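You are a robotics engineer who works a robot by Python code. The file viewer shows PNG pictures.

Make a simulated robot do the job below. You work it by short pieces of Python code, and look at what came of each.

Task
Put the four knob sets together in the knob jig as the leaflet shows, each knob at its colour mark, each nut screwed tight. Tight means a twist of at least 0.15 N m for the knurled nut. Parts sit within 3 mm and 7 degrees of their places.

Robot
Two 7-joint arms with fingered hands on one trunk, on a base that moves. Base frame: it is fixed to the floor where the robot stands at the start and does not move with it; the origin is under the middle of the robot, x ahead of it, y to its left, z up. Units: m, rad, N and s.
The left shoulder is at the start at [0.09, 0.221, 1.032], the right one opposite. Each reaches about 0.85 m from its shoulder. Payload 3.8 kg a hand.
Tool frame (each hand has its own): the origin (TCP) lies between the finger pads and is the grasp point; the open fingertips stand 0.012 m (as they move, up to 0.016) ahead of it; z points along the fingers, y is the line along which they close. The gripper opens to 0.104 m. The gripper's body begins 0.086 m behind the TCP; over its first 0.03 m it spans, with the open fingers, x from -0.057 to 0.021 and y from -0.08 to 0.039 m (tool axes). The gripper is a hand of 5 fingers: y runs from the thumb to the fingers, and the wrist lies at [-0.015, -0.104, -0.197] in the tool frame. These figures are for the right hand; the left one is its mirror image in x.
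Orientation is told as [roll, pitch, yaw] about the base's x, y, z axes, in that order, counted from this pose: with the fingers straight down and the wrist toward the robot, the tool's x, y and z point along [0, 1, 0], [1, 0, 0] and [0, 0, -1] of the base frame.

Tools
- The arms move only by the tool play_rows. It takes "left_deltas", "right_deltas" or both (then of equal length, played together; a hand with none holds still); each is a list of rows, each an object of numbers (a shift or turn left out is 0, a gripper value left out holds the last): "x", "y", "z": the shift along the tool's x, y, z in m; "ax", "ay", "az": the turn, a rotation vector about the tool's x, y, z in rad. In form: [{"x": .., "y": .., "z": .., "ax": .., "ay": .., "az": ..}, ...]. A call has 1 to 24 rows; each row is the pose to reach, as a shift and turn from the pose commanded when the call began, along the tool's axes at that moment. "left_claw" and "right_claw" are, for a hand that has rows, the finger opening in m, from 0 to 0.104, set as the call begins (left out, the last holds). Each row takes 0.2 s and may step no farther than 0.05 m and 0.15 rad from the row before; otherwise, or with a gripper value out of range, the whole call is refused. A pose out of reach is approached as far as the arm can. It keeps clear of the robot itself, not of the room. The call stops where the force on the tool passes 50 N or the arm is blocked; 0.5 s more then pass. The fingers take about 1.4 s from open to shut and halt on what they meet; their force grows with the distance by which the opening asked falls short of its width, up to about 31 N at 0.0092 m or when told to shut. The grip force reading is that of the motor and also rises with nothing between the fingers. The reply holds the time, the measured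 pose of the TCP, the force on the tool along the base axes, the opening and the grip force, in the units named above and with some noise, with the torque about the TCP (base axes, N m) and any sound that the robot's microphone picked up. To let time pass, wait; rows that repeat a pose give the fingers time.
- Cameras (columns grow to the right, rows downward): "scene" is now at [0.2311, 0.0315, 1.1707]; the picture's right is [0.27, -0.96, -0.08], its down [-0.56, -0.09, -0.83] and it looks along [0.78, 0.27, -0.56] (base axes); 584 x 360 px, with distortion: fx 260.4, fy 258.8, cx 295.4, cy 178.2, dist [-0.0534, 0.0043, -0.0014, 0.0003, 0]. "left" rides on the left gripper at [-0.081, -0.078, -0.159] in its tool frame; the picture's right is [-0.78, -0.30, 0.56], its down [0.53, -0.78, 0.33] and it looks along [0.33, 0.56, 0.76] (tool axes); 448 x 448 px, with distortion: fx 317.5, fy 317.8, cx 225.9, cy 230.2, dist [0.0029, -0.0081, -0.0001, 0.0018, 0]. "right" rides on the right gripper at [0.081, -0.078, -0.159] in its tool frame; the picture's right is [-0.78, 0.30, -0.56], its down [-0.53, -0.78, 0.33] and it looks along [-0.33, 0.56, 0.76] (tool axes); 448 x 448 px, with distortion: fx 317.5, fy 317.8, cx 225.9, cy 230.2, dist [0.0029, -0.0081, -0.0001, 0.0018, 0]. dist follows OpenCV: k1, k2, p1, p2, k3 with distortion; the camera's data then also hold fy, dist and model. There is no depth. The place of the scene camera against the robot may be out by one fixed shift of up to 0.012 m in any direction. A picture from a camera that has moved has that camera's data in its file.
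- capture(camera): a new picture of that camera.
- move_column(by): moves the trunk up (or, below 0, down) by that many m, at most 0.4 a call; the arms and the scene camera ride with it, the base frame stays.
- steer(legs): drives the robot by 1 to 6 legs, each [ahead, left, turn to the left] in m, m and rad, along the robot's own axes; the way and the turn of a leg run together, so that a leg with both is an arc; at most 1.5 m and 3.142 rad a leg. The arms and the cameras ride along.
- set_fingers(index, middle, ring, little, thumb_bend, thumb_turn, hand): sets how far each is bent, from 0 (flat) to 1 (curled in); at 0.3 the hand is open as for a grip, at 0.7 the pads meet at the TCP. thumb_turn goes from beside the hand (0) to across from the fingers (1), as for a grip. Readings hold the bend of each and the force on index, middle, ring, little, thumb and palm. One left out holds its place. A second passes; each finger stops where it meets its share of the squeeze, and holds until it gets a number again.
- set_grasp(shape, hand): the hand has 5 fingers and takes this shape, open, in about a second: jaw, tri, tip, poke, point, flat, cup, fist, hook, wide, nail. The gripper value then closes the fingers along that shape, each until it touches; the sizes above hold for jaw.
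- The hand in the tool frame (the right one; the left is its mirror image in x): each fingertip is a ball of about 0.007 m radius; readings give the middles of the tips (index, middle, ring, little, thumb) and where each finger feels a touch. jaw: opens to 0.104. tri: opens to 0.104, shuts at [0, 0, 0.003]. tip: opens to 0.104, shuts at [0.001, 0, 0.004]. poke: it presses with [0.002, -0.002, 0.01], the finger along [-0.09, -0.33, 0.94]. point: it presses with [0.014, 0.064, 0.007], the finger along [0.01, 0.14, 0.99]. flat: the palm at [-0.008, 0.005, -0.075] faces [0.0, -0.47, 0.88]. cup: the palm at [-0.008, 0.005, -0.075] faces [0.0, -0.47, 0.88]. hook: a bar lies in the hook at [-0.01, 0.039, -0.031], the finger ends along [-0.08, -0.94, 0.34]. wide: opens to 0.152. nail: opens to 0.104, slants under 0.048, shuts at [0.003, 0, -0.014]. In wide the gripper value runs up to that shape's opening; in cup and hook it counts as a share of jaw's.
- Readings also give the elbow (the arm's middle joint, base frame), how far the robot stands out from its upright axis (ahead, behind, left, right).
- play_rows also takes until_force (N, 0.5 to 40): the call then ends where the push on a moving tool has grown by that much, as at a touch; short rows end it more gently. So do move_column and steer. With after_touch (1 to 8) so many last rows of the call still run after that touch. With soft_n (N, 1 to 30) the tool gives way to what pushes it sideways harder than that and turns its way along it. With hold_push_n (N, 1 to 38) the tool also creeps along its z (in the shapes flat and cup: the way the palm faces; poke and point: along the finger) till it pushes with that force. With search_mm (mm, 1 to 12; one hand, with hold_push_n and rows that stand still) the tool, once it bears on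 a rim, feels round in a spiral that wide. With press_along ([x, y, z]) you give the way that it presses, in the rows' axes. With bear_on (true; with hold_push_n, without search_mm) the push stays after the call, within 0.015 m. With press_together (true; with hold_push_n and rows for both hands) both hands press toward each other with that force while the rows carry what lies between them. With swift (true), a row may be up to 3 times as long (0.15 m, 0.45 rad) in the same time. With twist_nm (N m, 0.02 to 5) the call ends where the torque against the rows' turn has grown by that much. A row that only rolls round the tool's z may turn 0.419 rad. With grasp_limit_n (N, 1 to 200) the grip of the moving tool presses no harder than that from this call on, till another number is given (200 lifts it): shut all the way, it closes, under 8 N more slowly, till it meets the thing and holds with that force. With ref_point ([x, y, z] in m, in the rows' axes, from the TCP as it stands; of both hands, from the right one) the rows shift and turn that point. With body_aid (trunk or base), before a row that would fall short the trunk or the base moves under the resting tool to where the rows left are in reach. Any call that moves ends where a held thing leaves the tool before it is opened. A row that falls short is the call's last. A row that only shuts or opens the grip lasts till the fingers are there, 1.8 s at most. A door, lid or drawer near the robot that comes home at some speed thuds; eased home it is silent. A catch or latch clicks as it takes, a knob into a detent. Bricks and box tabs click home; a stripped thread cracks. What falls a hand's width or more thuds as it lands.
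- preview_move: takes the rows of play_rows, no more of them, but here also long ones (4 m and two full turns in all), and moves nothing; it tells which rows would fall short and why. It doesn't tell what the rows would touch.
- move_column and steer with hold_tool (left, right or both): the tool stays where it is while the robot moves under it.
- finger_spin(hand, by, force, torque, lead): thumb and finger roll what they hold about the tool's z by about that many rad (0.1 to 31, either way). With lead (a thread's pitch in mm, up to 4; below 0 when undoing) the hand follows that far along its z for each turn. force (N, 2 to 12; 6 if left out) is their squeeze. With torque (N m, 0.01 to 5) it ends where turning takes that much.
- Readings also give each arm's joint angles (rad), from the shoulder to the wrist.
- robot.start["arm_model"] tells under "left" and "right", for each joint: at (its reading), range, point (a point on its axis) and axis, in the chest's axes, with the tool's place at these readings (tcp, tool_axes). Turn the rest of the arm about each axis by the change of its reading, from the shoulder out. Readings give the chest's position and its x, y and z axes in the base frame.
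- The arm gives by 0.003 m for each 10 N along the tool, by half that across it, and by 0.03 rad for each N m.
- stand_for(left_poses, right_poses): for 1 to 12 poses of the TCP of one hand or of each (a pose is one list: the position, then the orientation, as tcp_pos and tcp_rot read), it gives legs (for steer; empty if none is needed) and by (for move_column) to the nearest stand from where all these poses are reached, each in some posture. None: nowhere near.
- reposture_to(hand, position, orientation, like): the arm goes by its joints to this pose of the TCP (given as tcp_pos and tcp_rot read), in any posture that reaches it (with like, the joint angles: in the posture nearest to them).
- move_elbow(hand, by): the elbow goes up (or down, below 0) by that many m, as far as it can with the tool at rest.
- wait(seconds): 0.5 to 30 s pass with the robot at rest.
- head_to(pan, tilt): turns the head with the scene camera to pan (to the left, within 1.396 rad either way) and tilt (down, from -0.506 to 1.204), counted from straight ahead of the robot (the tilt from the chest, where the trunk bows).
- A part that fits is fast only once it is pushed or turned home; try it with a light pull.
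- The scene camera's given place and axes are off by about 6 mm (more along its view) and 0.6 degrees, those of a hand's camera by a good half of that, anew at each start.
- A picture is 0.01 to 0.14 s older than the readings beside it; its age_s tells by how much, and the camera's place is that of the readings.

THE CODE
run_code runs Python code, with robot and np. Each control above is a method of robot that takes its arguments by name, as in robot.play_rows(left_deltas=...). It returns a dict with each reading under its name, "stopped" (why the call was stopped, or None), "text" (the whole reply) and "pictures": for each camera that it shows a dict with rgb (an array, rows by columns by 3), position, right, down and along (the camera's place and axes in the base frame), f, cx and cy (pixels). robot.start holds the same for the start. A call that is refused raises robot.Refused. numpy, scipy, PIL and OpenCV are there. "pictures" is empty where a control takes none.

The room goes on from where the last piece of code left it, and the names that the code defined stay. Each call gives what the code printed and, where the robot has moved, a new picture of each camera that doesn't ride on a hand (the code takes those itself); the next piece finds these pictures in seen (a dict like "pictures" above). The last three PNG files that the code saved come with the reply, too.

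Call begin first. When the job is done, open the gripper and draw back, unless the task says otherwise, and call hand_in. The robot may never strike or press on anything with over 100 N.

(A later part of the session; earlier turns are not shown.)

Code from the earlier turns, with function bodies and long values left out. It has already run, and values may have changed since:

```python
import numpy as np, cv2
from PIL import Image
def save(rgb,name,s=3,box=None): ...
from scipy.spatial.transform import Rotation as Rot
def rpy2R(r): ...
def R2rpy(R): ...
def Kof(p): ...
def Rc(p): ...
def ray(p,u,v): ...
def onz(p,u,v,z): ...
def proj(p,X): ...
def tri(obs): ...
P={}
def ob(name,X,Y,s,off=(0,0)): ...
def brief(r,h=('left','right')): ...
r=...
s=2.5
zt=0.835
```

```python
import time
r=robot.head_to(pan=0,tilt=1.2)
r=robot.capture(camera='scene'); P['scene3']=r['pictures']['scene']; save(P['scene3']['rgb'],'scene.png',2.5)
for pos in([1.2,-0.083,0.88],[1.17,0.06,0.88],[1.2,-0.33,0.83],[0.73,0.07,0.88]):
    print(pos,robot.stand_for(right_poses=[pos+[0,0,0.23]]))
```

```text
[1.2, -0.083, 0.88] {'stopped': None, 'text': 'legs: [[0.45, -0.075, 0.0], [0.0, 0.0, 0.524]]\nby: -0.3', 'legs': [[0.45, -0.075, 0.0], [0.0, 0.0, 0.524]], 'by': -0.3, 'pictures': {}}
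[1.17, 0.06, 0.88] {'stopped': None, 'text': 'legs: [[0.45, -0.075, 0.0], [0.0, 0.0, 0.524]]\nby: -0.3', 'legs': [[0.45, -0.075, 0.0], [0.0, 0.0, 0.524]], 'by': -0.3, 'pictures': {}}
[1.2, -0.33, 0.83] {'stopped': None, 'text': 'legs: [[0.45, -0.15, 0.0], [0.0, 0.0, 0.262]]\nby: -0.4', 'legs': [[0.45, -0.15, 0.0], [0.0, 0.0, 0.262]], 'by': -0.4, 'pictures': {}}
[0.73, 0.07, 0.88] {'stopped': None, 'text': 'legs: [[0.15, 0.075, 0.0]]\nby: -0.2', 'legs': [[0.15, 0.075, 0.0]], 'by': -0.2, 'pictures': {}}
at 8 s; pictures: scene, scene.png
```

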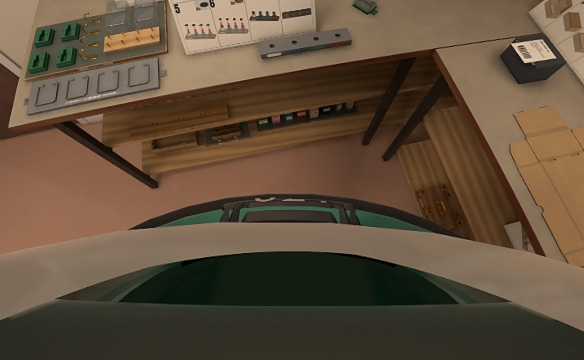

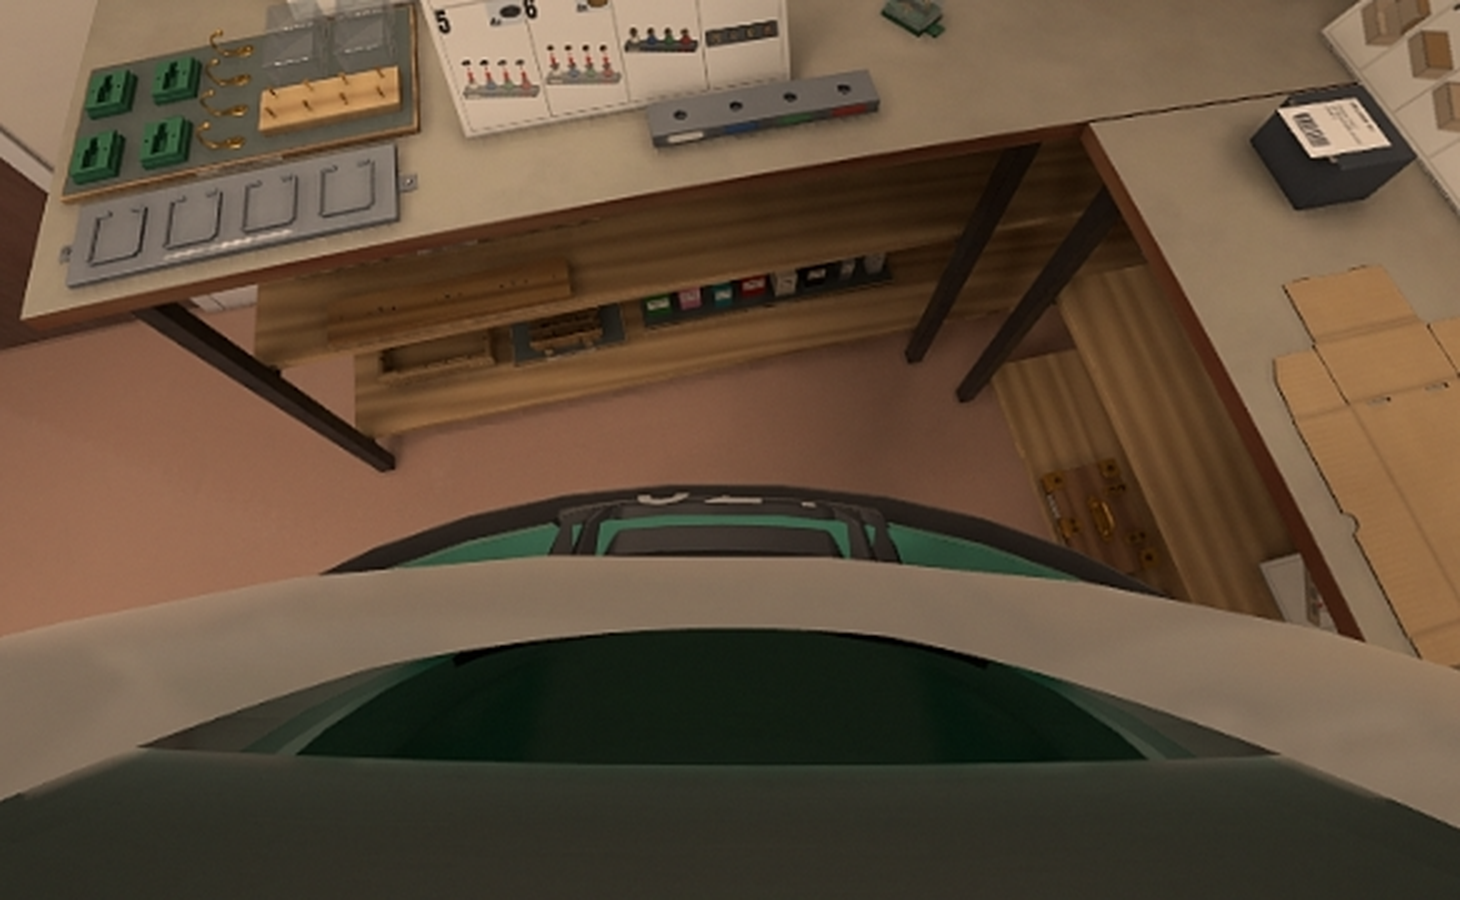

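```python
S={}
def upd(r):
    if 'left_tcp_pos' in r: S.clear(); S.update({k:v for k,v in r.items() if k!='pictures'})
    return r
upd(robot.wait(seconds=0.5))
def pose(h): return np.array(S[h+'_tcp_pos']),rpy2R(S[h+'_tcp_rot'])
def rowof(p0,Ra,p,R):
    d=Ra.T@(np.array(p)-p0); a=Rot.from_matrix(Ra.T@R).as_rotvec()
    return dict(x=float(d[0]),y=float(d[1]),z=float(d[2]),ax=float(a[0]),ay=float(a[1]),az=float(a[2]))
def interp(p0,Ra,p,R,step=0.04,astep=0.12):
    p=np.array(p,float); a=Rot.from_matrix(Ra.T@R).as_rotvec()
    n=int(max(1,np.ceil(np.linalg.norm(p-p0)/step),np.ceil(np.linalg.norm(a)/astep)))
    return [(p0+(p-p0)*k/n,Ra@Rot.from_rotvec(a*k/n).as_matrix()) for k in range(1,n+1)]
def play(h,poses,claw=None,**kw):
    while poses:
        p0,Ra=pose(h); ch=poses[:24]; poses=poses[24:]
        a={h+'_deltas':[rowof(p0,Ra,p,R) for p,R in ch]}
        if claw is not None: a[h+'_claw']=claw
        r=upd(robot.play_rows(**a,**kw))
        if r['stopped']: print('STOPPED:',r['stopped']); break
    return r
def asR(R,h): 
    if R is None: return pose(h)[1]
    R=np.array(R,float); return rpy2R(R) if R.shape==(3,) else R
def moveto(h,p,R=None,step=0.04,astep=0.12,**kw):
    p0,Ra=pose(h); R=asR(R,h)
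    if p is None: p=p0
    return play(h,interp(p0,Ra,p,R,step,astep),**kw)
def prev(h,wps):
    p0,Ra=pose(h)
    return robot.preview_move(**{h+'_deltas':[rowof(p0,Ra,p,asR(R,h)) for p,R in wps]})['text']
def cap(c,name=None,s=2.5,fn=None):
    p=robot.capture(camera=c)['pictures'][c]
    if c!='scene': p['tcp']=pose(c); p['tips']=S[c+'_fingertips']
    if name: P[name]=p
    if s: save(p['rgb'],fn or c+'.png',s)
    return p
print(prev('left',[([0.5,0.2,1.3],[0,0.6,0])]))
print(onz(*ob('scene3',389,468,2.5),0),onz(*ob('scene3',913,360,2.5),0),onz(*ob('scene3',965,400,2.5),0))
r=moveto('left',[0.5,0.2,1.3],[0,0.6,0]); brief(r)
cap('left','left4');
```

```text
every row is in reach
left fingertips at the last pose, as now bent (base frame): [[0.547, 0.193, 1.265], [0.548, 0.21, 1.263], [0.551, 0.227, 1.266], [0.559, 0.242, 1.283], [0.451, 0.199, 1.331]]
[0.563  0.8341 0.    ] [ 0.8514 -0.4382  0.    ] [ 0.7399 -0.5561  0.    ]
t 10.3 stopped None
left [0.5009, 0.1991, 1.2991] [0.001, 0.6, 0.003] F [0.8, 0.0, 1.1] M [0.01, 0.03, 0.02] w 0.1039 ff 0.1 elbow [0.27, 0.3593, 1.376]
right [0.4819, -0.2799, 1.3665] [0.002, 0.002, 0.001] F [0.9, 0.2, 0.5] M [0.03, 0.01, -0.03] w 0.1037 ff 0.0 elbow [0.0854, -0.4431, 1.5364]
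base [-0.002, 0.0001, -0.0] chest [-0.0283, -0.0006, 1.3591] [1.0, 0.0, -0.0029] out [0.588, 0.327, 0.437, 0.522] trunk [-0.425, 0.031]
at 10 s; pictures: scene, left.png
```

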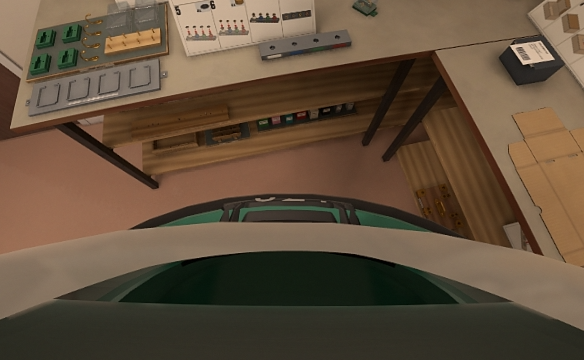

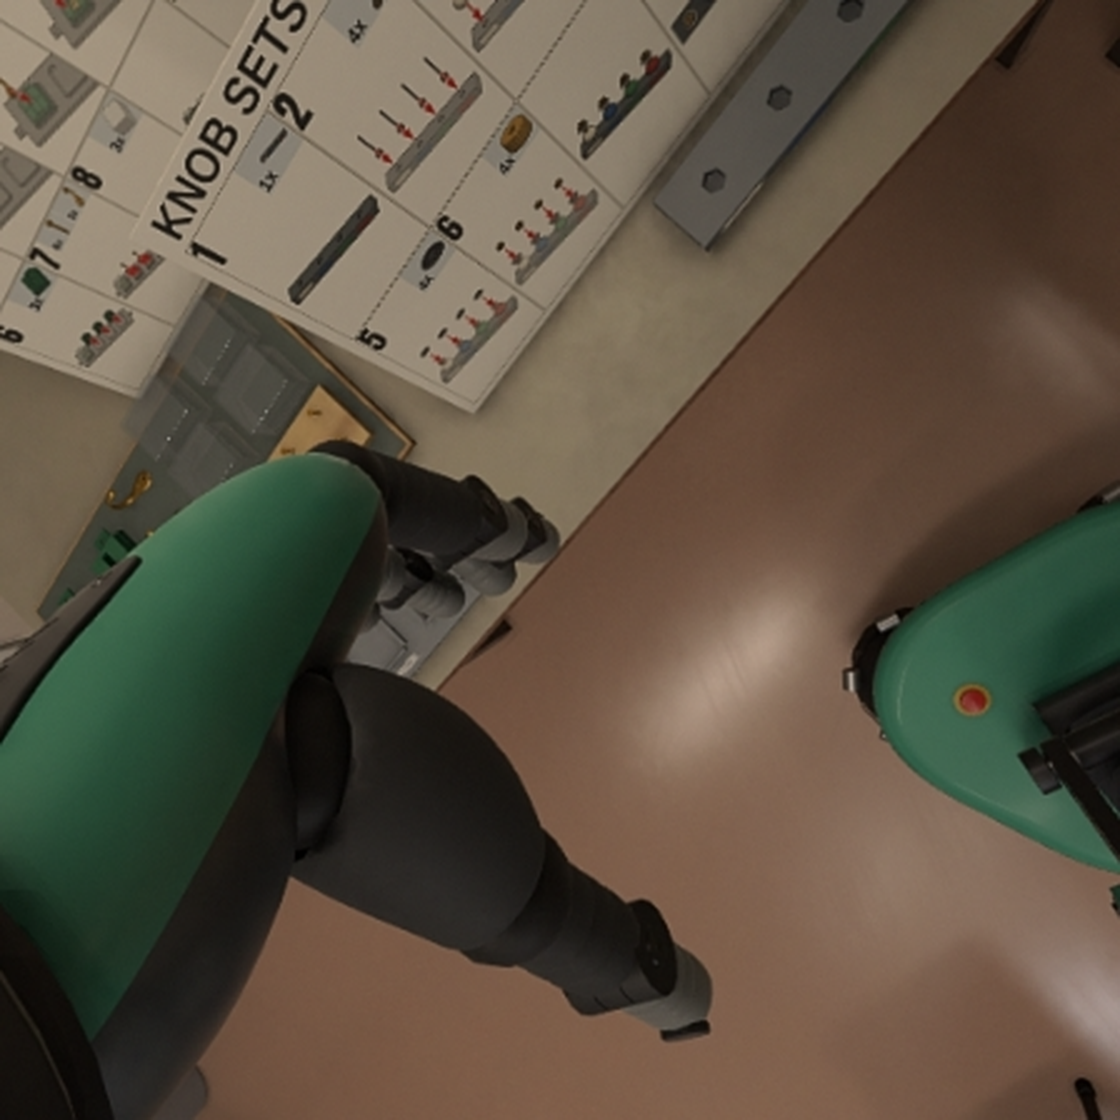

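```python
for z in(0.05,0.1,0.2,0.3):
    print(z,onz(*ob('left4',845,680,2.5),z),onz(*ob('left4',900,608,2.5),z),onz(*ob('left4',1110,490,2.5),z),onz(*ob('left4',1000,555,2.5),z))
print('white',tri([ob('left4',713,180,s),ob('left1',879,393,s),ob('left2',961,555,s)]))
print('blue',tri([ob('left4',779,97,s),ob('left1',967,308,s),ob('left2',1022,501,s),ob('right1',41,123,s),ob('right2',20,399,s)]))
print('leaf bl',tri([ob('left4',474,412,s),ob('left1',570,641,s),ob('left2',729,715,s)]))
print('leaf tl',tri([ob('left4',130,238,s),ob('left1',222,360,s)]))
print('jig fl bottom',tri([ob('left4',708,251,s),ob('left1',873,476,s),ob('left2',955,610,s)]))
AM=robot.start['arm_model']
def fk_chest(h,q):
    m=AM[h]; R=np.eye(3); t=np.zeros(3); pts=[];axs=[]
    for i in range(7):
        a=np.array(m['axis'][i]); a=a/np.linalg.norm(a); c=np.array(m['point'][i])
        pts.append(R@c+t); axs.append(R@a)
        Ri=Rot.from_rotvec(a*(q[i]-m['at'][i])).as_matrix()
        t=R@(c-Ri@c)+t; R=R@Ri
    return R@np.array(m['tcp'])+t, R@np.array(m['tool_axes']).T, np.array(pts), np.array(axs)
def chest(): return np.array(S['chest position']),np.array(S['chest axes']).T
def fk(h,q,C=None):
    c,Rch=C or chest(); p,R,pts,axs=fk_chest(h,q)
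    return c+Rch@p,Rch@R,c+pts@Rch.T,axs@Rch.T
for h in('left','right'):
    p,R,pts,_=fk(h,S[h+'_joint angles']); print(p,R2rpy(R),pose(h)[0],pts[3],S[h+'_elbow'])
```

```text
0.05 [0.1444 0.2994 0.05  ] [0.2062 0.1562 0.05  ] [ 0.2047 -0.1955  0.05  ] [ 0.2011 -0.0166  0.05  ]
0.1 [0.1578 0.293  0.1   ] [0.2175 0.1549 0.1   ] [ 0.2161 -0.1845  0.1   ] [ 0.2125 -0.0119  0.1   ]
0.2 [0.1847 0.2802 0.2   ] [0.24   0.1522 0.2   ] [ 0.2387 -0.1625  0.2   ] [ 0.2354 -0.0024  0.2   ]
0.3 [0.2116 0.2675 0.3   ] [0.2626 0.1495 0.3   ] [ 0.2613 -0.1406  0.3   ] [0.2583 0.007  0.3   ]
white (array([0.735 , 0.0701, 0.8153]), [0.0012, 0.0005, 0.0012])
blue (array([0.7417, 0.0058, 0.8317]), [0.0032, 0.0024, 0.0032, 0.0029, 0.0022])
leaf bl (array([0.7176, 0.3414, 0.7971]), [0.0011, 0.0009, 0.0018])
leaf tl (array([0.8617, 0.3761, 1.0618]), [0.0002, 0.0002])
jig fl bottom (array([0.7009, 0.1012, 0.7902]), [0.0015, 0.0008, 0.0015])
[0.5019 0.199  1.3002] [0.0004 0.6014 0.0027] [0.5009 0.1991 1.2991] [0.2702 0.3579 1.3748] [0.27, 0.3593, 1.376]
[ 0.4819 -0.2802  1.3673] [0.0003 0.0028 0.0011] [ 0.4819 -0.2799  1.3665] [ 0.0848 -0.4428  1.5376] [0.0854, -0.4431, 1.5364]
at 10 s; pictures: none, as the robot has not moved
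```

```python
r=moveto('left',[0.47,0.22,1.40],[0,0,0])
r=moveto('right',[0.47,-0.25,1.40],[0,0,0])
TR=[]
def rec():
    c,Rch=chest(); TR.append((S['trunk travel left (down, up)'][0],c[0]-S['robot x, y, heading'][0],c[2],float(np.arctan2(-Rch[2,0],Rch[0,0])))); print(TR[-1],S['left_tcp_pos'],S['right_tcp_pos'],S['stands out'],S['stopped'])
rec()
for d in(-0.1,-0.1,-0.1,-0.06,-0.06):
    upd(robot.move_column(by=d)); rec()
r=robot.head_to(pan=0,tilt=0.2)
```

```text
(-0.425, np.float64(-0.0259), np.float64(1.3574), 0.0033999868987575365) [0.4708, 0.2194, 1.4013] [0.468, -0.2495, 1.3987] [0.546, 0.327, 0.52, 0.509] None
(-0.325, np.float64(-0.0146), np.float64(1.255), 0.04691719140897572) [0.469, 0.22, 1.302] [0.4692, -0.2485, 1.3014] [0.546, 0.327, 0.499, 0.515] None
(-0.225, np.float64(0.0109), np.float64(1.1554), 0.13752730599721613) [0.4693, 0.2192, 1.202] [0.4678, -0.2501, 1.2015] [0.545, 0.327, 0.509, 0.526] None
(-0.125, np.float64(0.052399999999999995), np.float64(1.0466), 0.2809781504431105) [0.4687, 0.2199, 1.1026] [0.4673, -0.2499, 1.103] [0.544, 0.327, 0.525, 0.538] None
(-0.065, np.float64(0.084), np.float64(0.9716), 0.3970526717022178) [0.4685, 0.2216, 1.0428] [0.4679, -0.251, 1.0418] [0.545, 0.327, 0.534, 0.542] None
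(-0.005, np.float64(0.1163), np.float64(0.8967), 0.524057885418528) [0.4673, 0.22, 0.9817] [0.468, -0.2511, 0.9829] [0.544, 0.327, 0.54, 0.546] None
at 23 s; pictures: scene
```

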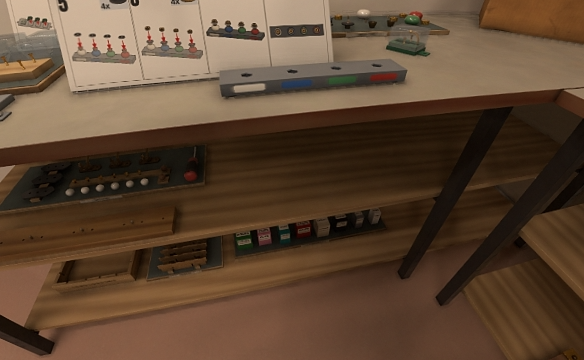

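```python
upd(robot.move_column(by=0.17)); rec()
for o in([0,1.1,0],[0,1.0,-0.5],[0,1.2,-0.3]):
    print(o,prev('left',[([0.42,0.25,1.05],o)]))
```

```text
(-0.175, np.float64(0.034600000000000006), np.float64(1.0975), 0.2111631753793588) [0.4724, 0.2194, 1.1483] [0.4712, -0.2495, 1.1498] [0.548, 0.327, 0.518, 0.526] None
[0, 1.1, 0] every row is in reach
left fingertips at the last pose, as now bent (base frame): [[0.441, 0.245, 0.999], [0.441, 0.262, 0.998], [0.445, 0.279, 0.999], [0.46, 0.294, 1.01], [0.389, 0.251, 1.104]]
[0, 1.0, -0.5] every row is in reach
left fingertips at the last pose, as now bent (base frame): [[0.44, 0.232, 1.002], [0.448, 0.247, 1.0], [0.459, 0.26, 1.002], [0.479, 0.266, 1.014], [0.388, 0.267, 1.101]]
[0, 1.2, -0.3] every row is in reach
left fingertips at the last pose, as now bent (base frame): [[0.433, 0.239, 0.997], [0.438, 0.256, 0.996], [0.447, 0.271, 0.996], [0.467, 0.28, 1.006], [0.395, 0.258, 1.106]]
at 25 s; pictures: scene
```

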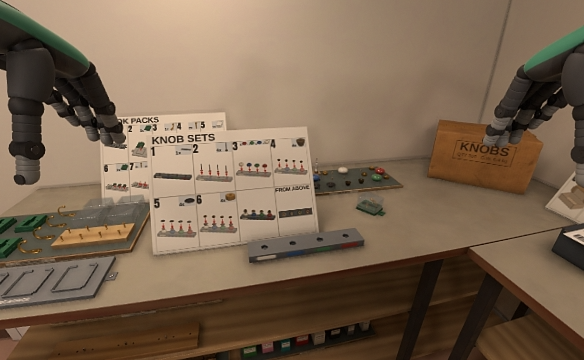

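```python
Rw=Rot.from_euler('x',-0.3).as_matrix()@rpy2R([0,0,-1.75])
t=prev('left',[([0.36,0.28,1.0],Rw)]); print(t)
if t.startswith('every'):
    r=moveto('left',[0.36,0.28,1.0],Rw); brief(r)
    p=cap('left','left5',s=0)
    im=cv2.resize(p['rgb'],None,fx=2.5,fy=2.5,interpolation=cv2.INTER_CUBIC)
    for x in(0.1,0.15,0.2,0.25,0.3):
        for z in(0.3,0.5,0.7,0.8,0.9):
            u=(proj(p,[x,0.0,z])[0]+.5)*2.5
            if 0<u[0]<1120 and 0<u[1]<1120:
                cv2.circle(im,(int(u[0]),int(u[1])),3,(255,255,0),-1); cv2.putText(im,f'{x},{z}',(int(u[0])+3,int(u[1])),0,0.4,(255,255,0))
    Image.fromarray(im).save('left.png')
```

```text
every row is in reach
left fingertips at the last pose, as now bent (base frame): [[0.341, 0.226, 1.016], [0.358, 0.222, 1.016], [0.374, 0.219, 1.021], [0.39, 0.225, 1.039], [0.368, 0.335, 0.983]]
t 28.7 stopped None
left [0.358, 0.2804, 1.0013] [0.059, -0.296, -1.76] F [0.5, -0.6, 0.6] M [0.0, 0.06, 0.0] w 0.1039 ff 0.1 elbow [0.075, 0.5123, 1.1116]
right [0.4694, -0.2486, 1.1502] [-0.004, -0.006, 0.002] F [0.8, 0.5, 0.3] M [0.01, 0.01, 0.04] w 0.1037 ff 0.0 elbow [0.0981, -0.4423, 1.2804]
base [-0.002, 0.0001, -0.0] chest [0.0298, 0.0006, 1.0982] [0.9783, 0.0, -0.2072] out [0.545, 0.327, 0.577, 0.525] trunk [-0.175, 0.281]
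at 29 s; pictures: scene, left.png
```

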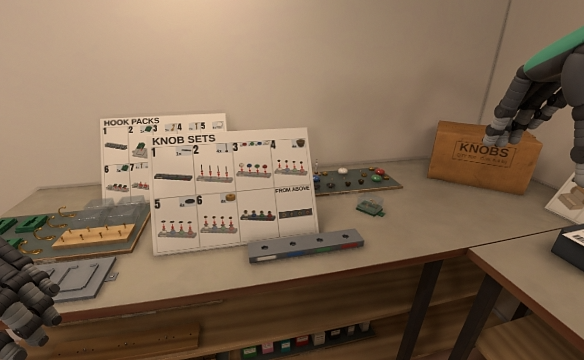

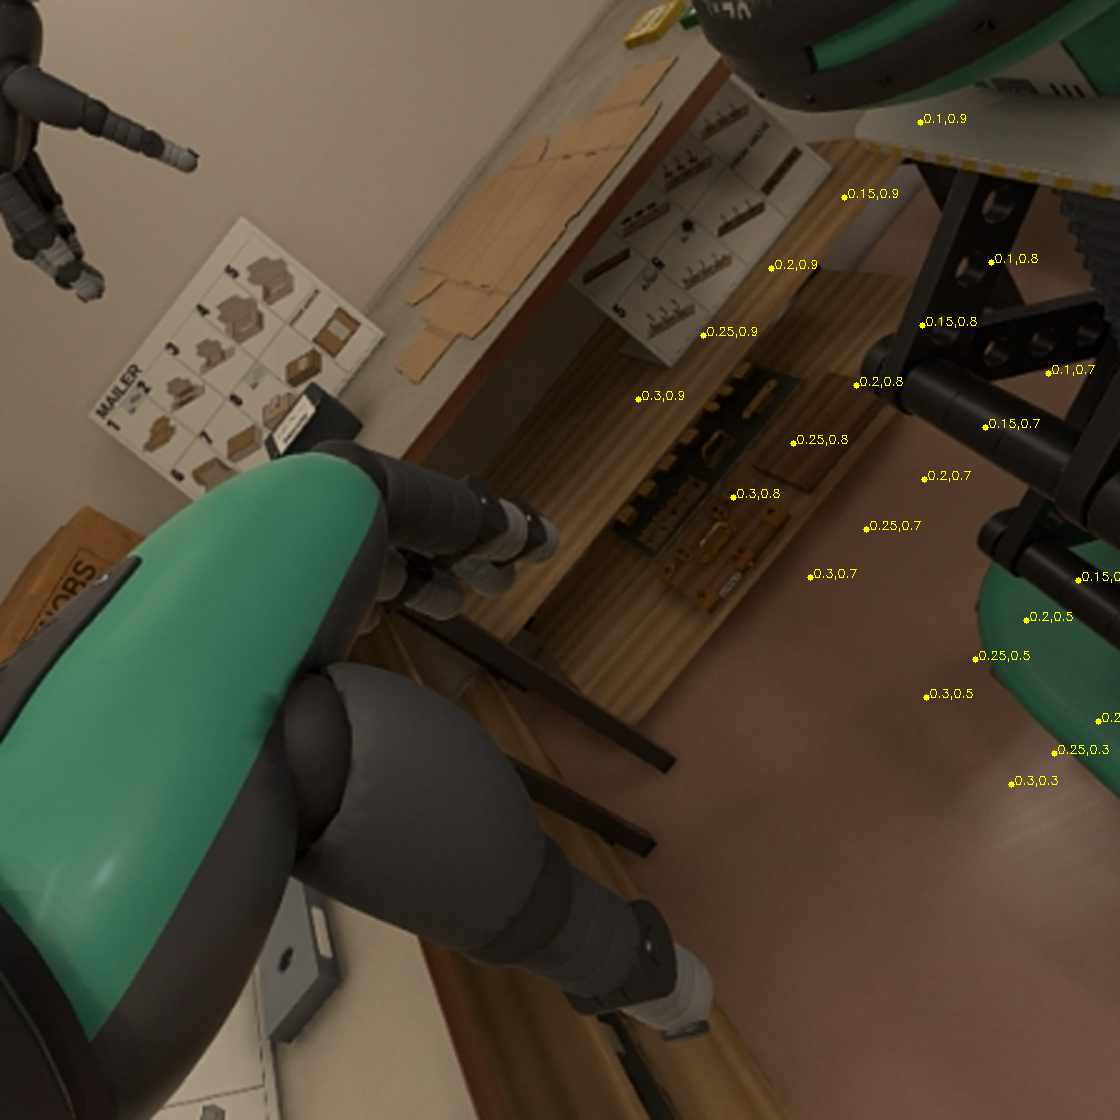

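```python
TH=0.225
def Rz(a): return Rot.from_euler('z',a).as_matrix()
def T2B(p): return Rz(TH)@np.array(p,float)
def B2T(p): return Rz(-TH)@np.array(p,float)
TRa=np.array(sorted(TR,key=lambda t:t[2]))
def chest_at(bx,by,hd,cz):
    x=np.interp(cz,TRa[:,2],TRa[:,1]); pt=np.interp(cz,TRa[:,2],TRa[:,3])
    return np.array([bx,by,0])+Rz(hd)@np.array([x,0,cz]), Rz(hd)@Rot.from_euler('y',pt).as_matrix()
_AX={h:np.array([np.array(a)/np.linalg.norm(a) for a in AM[h]['axis']]) for h in AM}
def _rod(a,t):
    K=np.array([[0,-a[2],a[1]],[a[2],0,-a[0]],[-a[1],a[0],0]]); return np.eye(3)+np.sin(t)*K+(1-np.cos(t))*K@K
def fk_chest(h,q):
    m=AM[h]; R=np.eye(3); t=np.zeros(3); pts=[];axs=[]
    for i in range(7):
        a=_AX[h][i]; c=np.array(m['point'][i])
        pts.append(R@c+t); axs.append(R@a)
        Ri=_rod(a,q[i]-m['at'][i])
        t=R@(c-Ri@c)+t; R=R@Ri
    return R@np.array(m['tcp'])+t, R@np.array(m['tool_axes']).T, np.array(pts), np.array(axs)
def ik(h,p,R,C,q0,it=60,cen=0.15):
    rg=np.array(AM[h]['range']); q=np.array(q0,float); mid=rg.mean(1); hw=(rg[:,1]-rg[:,0])/2
    for k in range(it):
        pp,RR,pts,axs=fk(h,q,C)
        e=np.r_[p-pp,0.25*Rot.from_matrix(R@RR.T).as_rotvec()]
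        J=np.r_[np.cross(axs,pp-pts).T,0.25*axs.T]
        Ji=J.T@np.linalg.inv(J@J.T+1e-4*np.eye(6))
        g=-((q-mid)/hw)**5*(cen if k<it-10 else 0)
        dq=Ji@e+(np.eye(7)-Ji@J)@g
        dq*=min(1,0.4/np.abs(dq).max()) if np.abs(dq).max()>0 else 1
        q=np.clip(q+dq,rg[:,0],rg[:,1])
    pp,RR,pts,axs=fk(h,q,C); e=np.r_[p-pp,0.25*Rot.from_matrix(R@RR.T).as_rotvec()]
    return q,np.linalg.norm(e),np.min(np.minimum(q-rg[:,0],rg[:,1]-q)),pts
qR=[0.8,1.0,0.5,1.6,1.5,-1.0,0.7]
for ub,vb,dh in[(0.38,-0.25,0.0),(0.38,-0.25,0.3),(0.42,-0.25,0.3),(0.40,-0.25,0.5)]:
    b=T2B([ub,vb,0]); print('stand',ub,vb,dh)
    for nm,pt,yaws,czs in[('boltL',[1.17,-0.2,0.87],[0,0.5],[0.98,1.05,1.12]),('boltR',[1.17,-0.35,0.87],[0,0.5],[0.98,1.05,1.12]),('nutR',[1.16,-0.62,0.82],[0],[0.98,1.05,1.12]),('jigW',[0.73,-0.1,0.87],[0,0.8,1.57],[1.05,1.15,1.25,1.35]),('jigR',[0.73,-0.3,0.87],[0,0.8,1.57],[1.05,1.15,1.25,1.35])]:
        out=[]
        for yw in yaws:
            o=[]
            for cz in czs:
                q,e,mg,pts=ik('right',T2B(pt),rpy2R([0,0,TH+yw]),chest_at(b[0],b[1],TH+dh,cz),qR)
                o.append('%.2f'%mg if e<0.002 else 'x%d'%(e*1000))
            out.append((yw,o))
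        print('  ',nm,out)
```

```text
stand 0.38 -0.25 0.0
   boltL [(0, ['x10', 'x30', 'x57']), (0.5, ['x11', 'x39', 'x72'])]
   boltR [(0, ['0.63', '0.53', 'x12']), (0.5, ['0.63', '0.36', 'x33'])]
   nutR [(0, ['0.76', '0.58', 'x23'])]
   jigW [(0, ['0.31', '0.09', '0.29', '0.28']), (0.8, ['0.37', '0.48', '0.51', '0.44']), (1.57, ['0.51', '0.64', '0.56', '0.45'])]
   jigR [(0, ['x48', '0.03', '0.27', '0.56']), (0.8, ['x52', '0.04', '0.29', '0.58']), (1.57, ['0.12', '0.29', '0.53', '0.74'])]
stand 0.38 -0.25 0.3
   boltL [(0, ['0.52', '0.65', '0.61']), (0.5, ['0.67', '0.80', '0.60'])]
   boltR [(0, ['0.53', '0.65', '0.79']), (0.5, ['0.65', '0.76', '0.89'])]
   nutR [(0, ['0.75', '0.87', '0.81'])]
   jigW [(0, ['x139', '0.09', '0.29', '0.40']), (0.8, ['0.13', '0.26', '0.48', '0.56']), (1.57, ['0.24', '0.39', '0.62', '0.63'])]
   jigR [(0, ['x194', 'x82', '0.09', '0.40']), (0.8, ['x193', 'x96', '0.09', '0.40']), (1.57, ['x50', '0.05', '0.30', '0.59'])]
stand 0.42 -0.25 0.3
   boltL [(0, ['0.46', '0.56', '0.70']), (0.5, ['0.63', '0.74', '0.82'])]
   boltR [(0, ['0.48', '0.58', '0.72']), (0.5, ['0.63', '0.74', '0.84'])]
   nutR [(0, ['0.78', '0.87', '0.96'])]
   jigW [(0, ['x167', 'x7', '0.31', '0.38']), (0.8, ['0.07', '0.19', '0.41', '0.55']), (1.57, ['0.14', '0.29', '0.52', '0.62'])]
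   jigR [(0, ['x250', 'x134', '0.02', '0.33']), (0.8, ['x420', 'x186', '0.00', '0.32']), (1.57, ['x113', 'x37', '0.18', '0.48'])]
stand 0.4 -0.25 0.5
   boltL [(0, ['0.42', '0.52', '0.66']), (0.5, ['0.60', '0.72', '0.84'])]
   boltR [(0, ['0.55', '0.61', '0.73']), (0.5, ['0.64', '0.76', '0.85'])]
   nutR [(0, ['0.68', '0.85', '0.97'])]
   jigW [(0, ['x75', '0.10', '0.29', '0.43']), (0.8, ['x26', '0.08', '0.31', '0.60']), (1.57, ['0.02', '0.17', '0.42', '0.69'])]
   jigR [(0, ['x335', 'x232', 'x26', '0.28']), (0.8, ['x398', 'x347', 'x33', '0.27']), (1.57, ['x130', 'x66', '0.12', '0.42'])]
at 29 s; pictures: none, as the robot has not moved
```

```python
r=moveto('left',[0.33,0.33,1.08],[0,0,-0.5])
upd(robot.move_column(by=0.25)); brief(S)
upd(robot.steer(legs=[[0.15,-0.159,0],[0,0,0.525]])); brief(S)
x,y,hd=S['robot x, y, heading']; b=T2B([0.38,-0.25,0]); d=Rz(-hd)@(b-np.array([x,y,0])); print(d)
upd(robot.steer(legs=[[float(d[0]),float(d[1]),float(0.525-hd)]],until_force=10)); brief(S)
upd(robot.head_to(pan=-0.45,tilt=0.8))
cap('left','left6');cap('right','right6');cap('scene','scene6');
```

```text
t 35.0 stopped None
left [0.331, 0.3304, 1.3292] [-0.003, 0.003, -0.5] F [0.4, 0.4, 0.5] M [-0.01, 0.0, -0.05] w 0.1039 ff 0.1 elbow [-0.0388, 0.5049, 1.4137]
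right [0.4698, -0.2503, 1.3989] [-0.004, -0.006, 0.002] F [-0.2, -0.4, -0.8] M [-0.04, 0.0, 0.01] w 0.1037 ff 0.0 elbow [0.0782, -0.4261, 1.5514]
base [-0.002, 0.0001, -0.0] chest [-0.0276, -0.0007, 1.3548] [1.0, 0.0, -0.0038] out [0.545, 0.327, 0.576, 0.507] trunk [-0.425, 0.031]
t 38.2 stopped None
left [0.2668, 0.2939, 1.3307] [-0.003, 0.004, 0.032] F [0.1, 0.4, 0.6] M [0.01, 0.0, 0.0] w 0.1039 ff 0.1 elbow [-0.1397, 0.252, 1.4144]
right [0.6817, -0.1356, 1.4] [-0.005, -0.007, 0.537] F [0.0, -0.1, 0.5] M [0.0, 0.03, 0.0] w 0.1037 ff 0.1 elbow [0.438, -0.4836, 1.5503]
base [0.1534, -0.1595, 0.529] chest [0.1264, -0.1736, 1.3549] [0.8614, 0.5079, -0.0035] out [0.545, 0.385, 0.577, 0.506] trunk [-0.424, 0.032]
[ 0.2358 -0.1372  0.    ]
t 44.2 stopped None
left [0.5449, 0.2947, 1.3304] [-0.001, 0.004, 0.027] F [-1.3, -0.2, 0.4] M [0.04, -0.02, 0.0] w 0.1039 ff 0.1 elbow [0.133, 0.2561, 1.4113]
right [0.9577, -0.1354, 1.3976] [-0.003, -0.007, 0.532] F [0.3, 0.1, -0.2] M [-0.02, 0.05, 0.0] w 0.1037 ff 0.0 elbow [0.7059, -0.4848, 1.5495]
base [0.4215, -0.159, 0.533] chest [0.4008, -0.1696, 1.3549] [0.8637, 0.504, -0.004] out [0.546, 0.381, 0.576, 0.507] trunk [-0.424, 0.032]
at 46 s; pictures: scene, left.png, right.png, scene.png
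```

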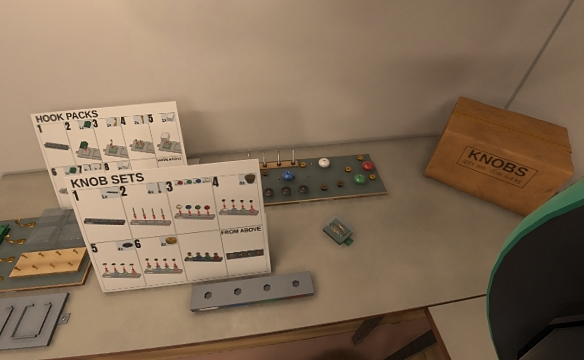

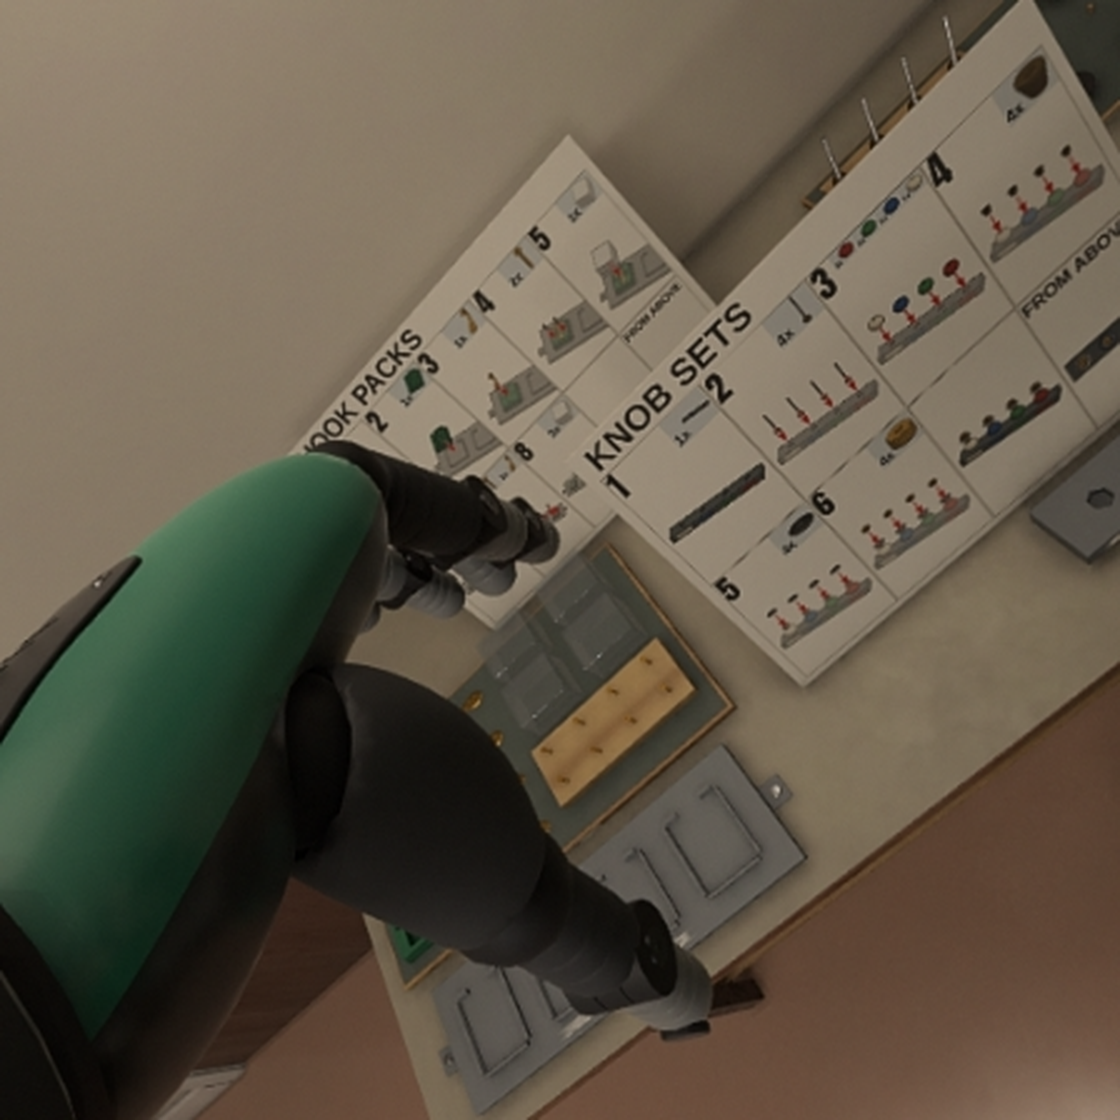

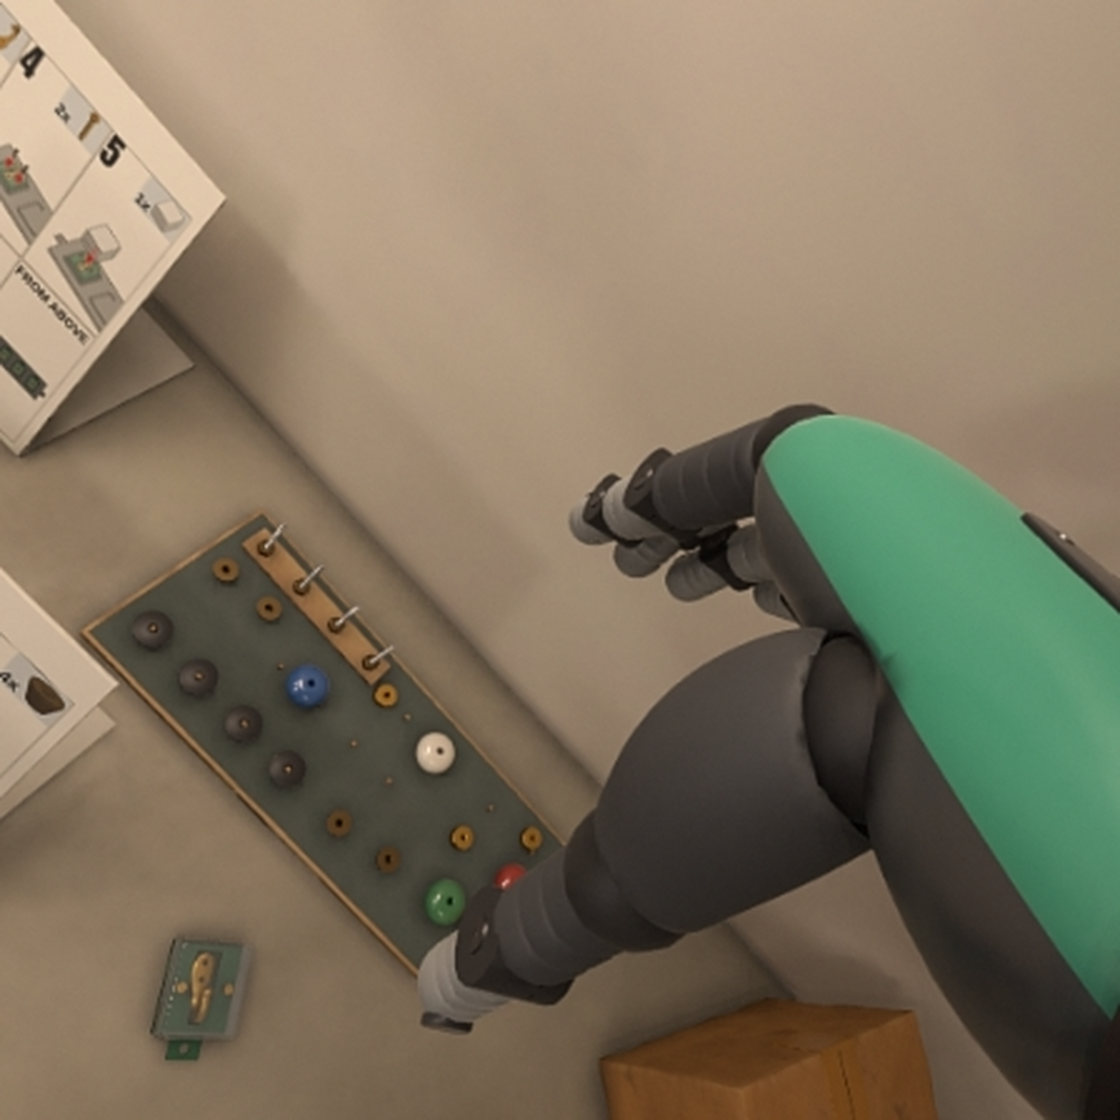

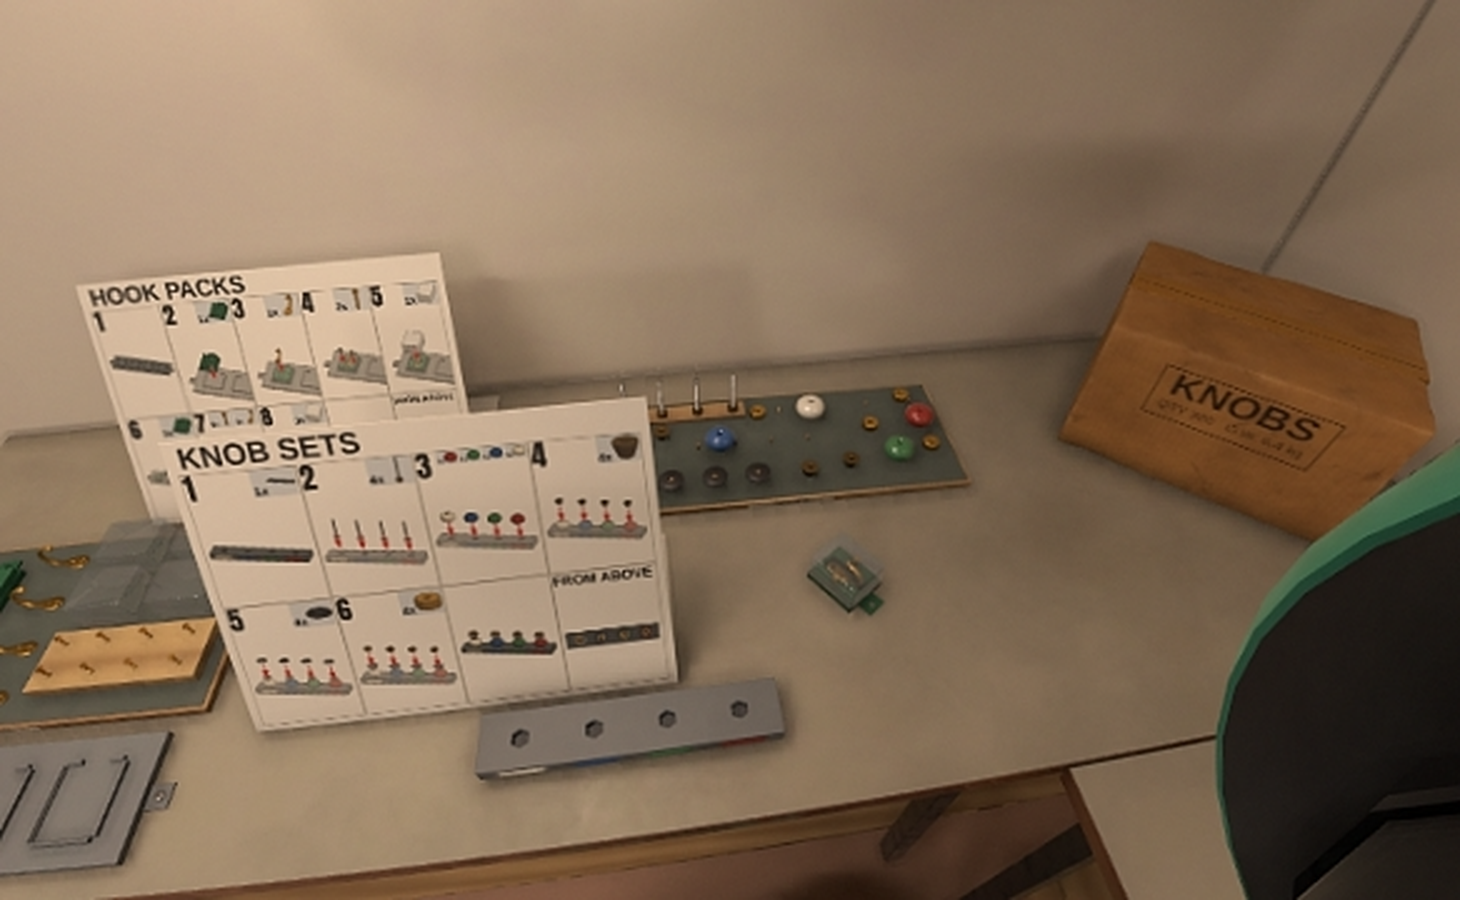

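```python
A=[]
for i in range(5):
    upd(robot.wait(seconds=0.5)); A.append(S['right_tcp_pos']+S['right_tcp_rot']+S['robot x, y, heading'])
print(np.array(A))
ims=[]
def hold(h,claw=None,n=1,**kw):
    a={h+'_deltas':[{}]*n}
    if claw is not None: a[h+'_claw']=claw
    return upd(robot.play_rows(**a,**kw))
for sh in('tip','tri','nail'):
    upd(robot.set_grasp(shape=sh,hand='right'))
    for w in(0.04,0.02,0.004):
        hold('right',w); print(sh,w,S['right_width'],S['right_bend'],S['right_fingertips'])
        ims.append(cap('right',s=0)['rgb'])
Image.fromarray(np.vstack([np.hstack(ims[i*3:i*3+3]) for i in range(3)])).save('a.png')
```

```text
[[ 0.9571 -0.1356  1.3995 -0.003  -0.007   0.532   0.4214 -0.159   0.533 ]
 [ 0.9571 -0.1355  1.3995 -0.003  -0.007   0.532   0.4214 -0.159   0.533 ]
 [ 0.957  -0.1355  1.3995 -0.003  -0.007   0.532   0.4214 -0.159   0.533 ]
 [ 0.957  -0.1355  1.3995 -0.003  -0.007   0.532   0.4214 -0.159   0.533 ]
 [ 0.957  -0.1355  1.3995 -0.003  -0.007   0.532   0.4214 -0.159   0.533 ]]
tip 0.04 0.0412 [0.55, 0.93, 0.95, 0.96, 0.54, 1.0] [[-0.0003, 0.0262, 0.0026], [-0.0087, -0.0042, -0.0472], [-0.0259, -0.0067, -0.0545], [-0.0372, -0.008, -0.062], [-0.0003, -0.0284, 0.0027]]
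tip 0.02 0.0199 [0.63, 0.93, 0.95, 0.96, 0.62, 1.0] [[0.0007, 0.0158, 0.0041], [-0.0087, -0.0042, -0.0472], [-0.0256, -0.0065, -0.056], [-0.0372, -0.008, -0.062], [-0.0003, -0.017, 0.0027]]
tip 0.004 0.0053 [0.71, 0.94, 0.96, 0.97, 0.68, 1.0] [[0.0015, 0.0054, 0.0028], [-0.0085, -0.0047, -0.0492], [-0.0246, -0.0067, -0.0568], [-0.0365, -0.0083, -0.0632], [0.0012, -0.0064, 0.0023]]
tri 0.04 0.0366 [0.55, 0.55, 0.95, 0.96, 0.56, 1.0] [[0.0088, 0.0267, 0.0041], [-0.0085, 0.0265, 0.0038], [-0.0254, -0.0068, -0.0551], [-0.0365, -0.0079, -0.0619], [-0.0004, -0.0265, 0.0032]]
tri 0.02 0.0206 [0.63, 0.63, 0.95, 0.96, 0.62, 1.0] [[0.008, 0.0157, 0.0037], [-0.0092, 0.0164, 0.0051], [-0.0248, -0.0069, -0.056], [-0.0365, -0.0079, -0.0619], [0.0009, -0.0155, 0.0026]]
tri 0.004 0.0047 [0.71, 0.71, 0.97, 0.98, 0.73, 1.0] [[0.0072, 0.0056, 0.0024], [-0.0093, 0.0057, 0.0021], [-0.0248, -0.0066, -0.0575], [-0.0358, -0.0088, -0.0638], [0.0004, -0.0039, 0.0008]]
nail 0.04 0.0411 [0.65, 0.93, 0.95, 0.96, 0.43, 1.0] [[0.0008, 0.0265, -0.014], [-0.0088, -0.0047, -0.0471], [-0.0247, -0.0071, -0.0554], [-0.037, -0.0084, -0.0607], [0.0002, -0.0284, -0.0156]]
nail 0.02 0.0202 [0.73, 0.93, 0.95, 0.96, 0.5, 1.0] [[0.0032, 0.0164, -0.0139], [-0.0088, -0.0047, -0.0471], [-0.0247, -0.0071, -0.0554], [-0.0361, -0.008, -0.0615], [0.002, -0.0189, -0.0153]]
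nail 0.004 0.0043 [0.75, 0.93, 0.95, 0.96, 0.5, 1.0] [[0.0043, 0.0093, -0.0131], [-0.0088, -0.0047, -0.0471], [-0.0247, -0.0071, -0.0554], [-0.0367, -0.0079, -0.0622], [0.0033, -0.01, -0.0151]]
at 64 s; pictures: scene, a.png
```

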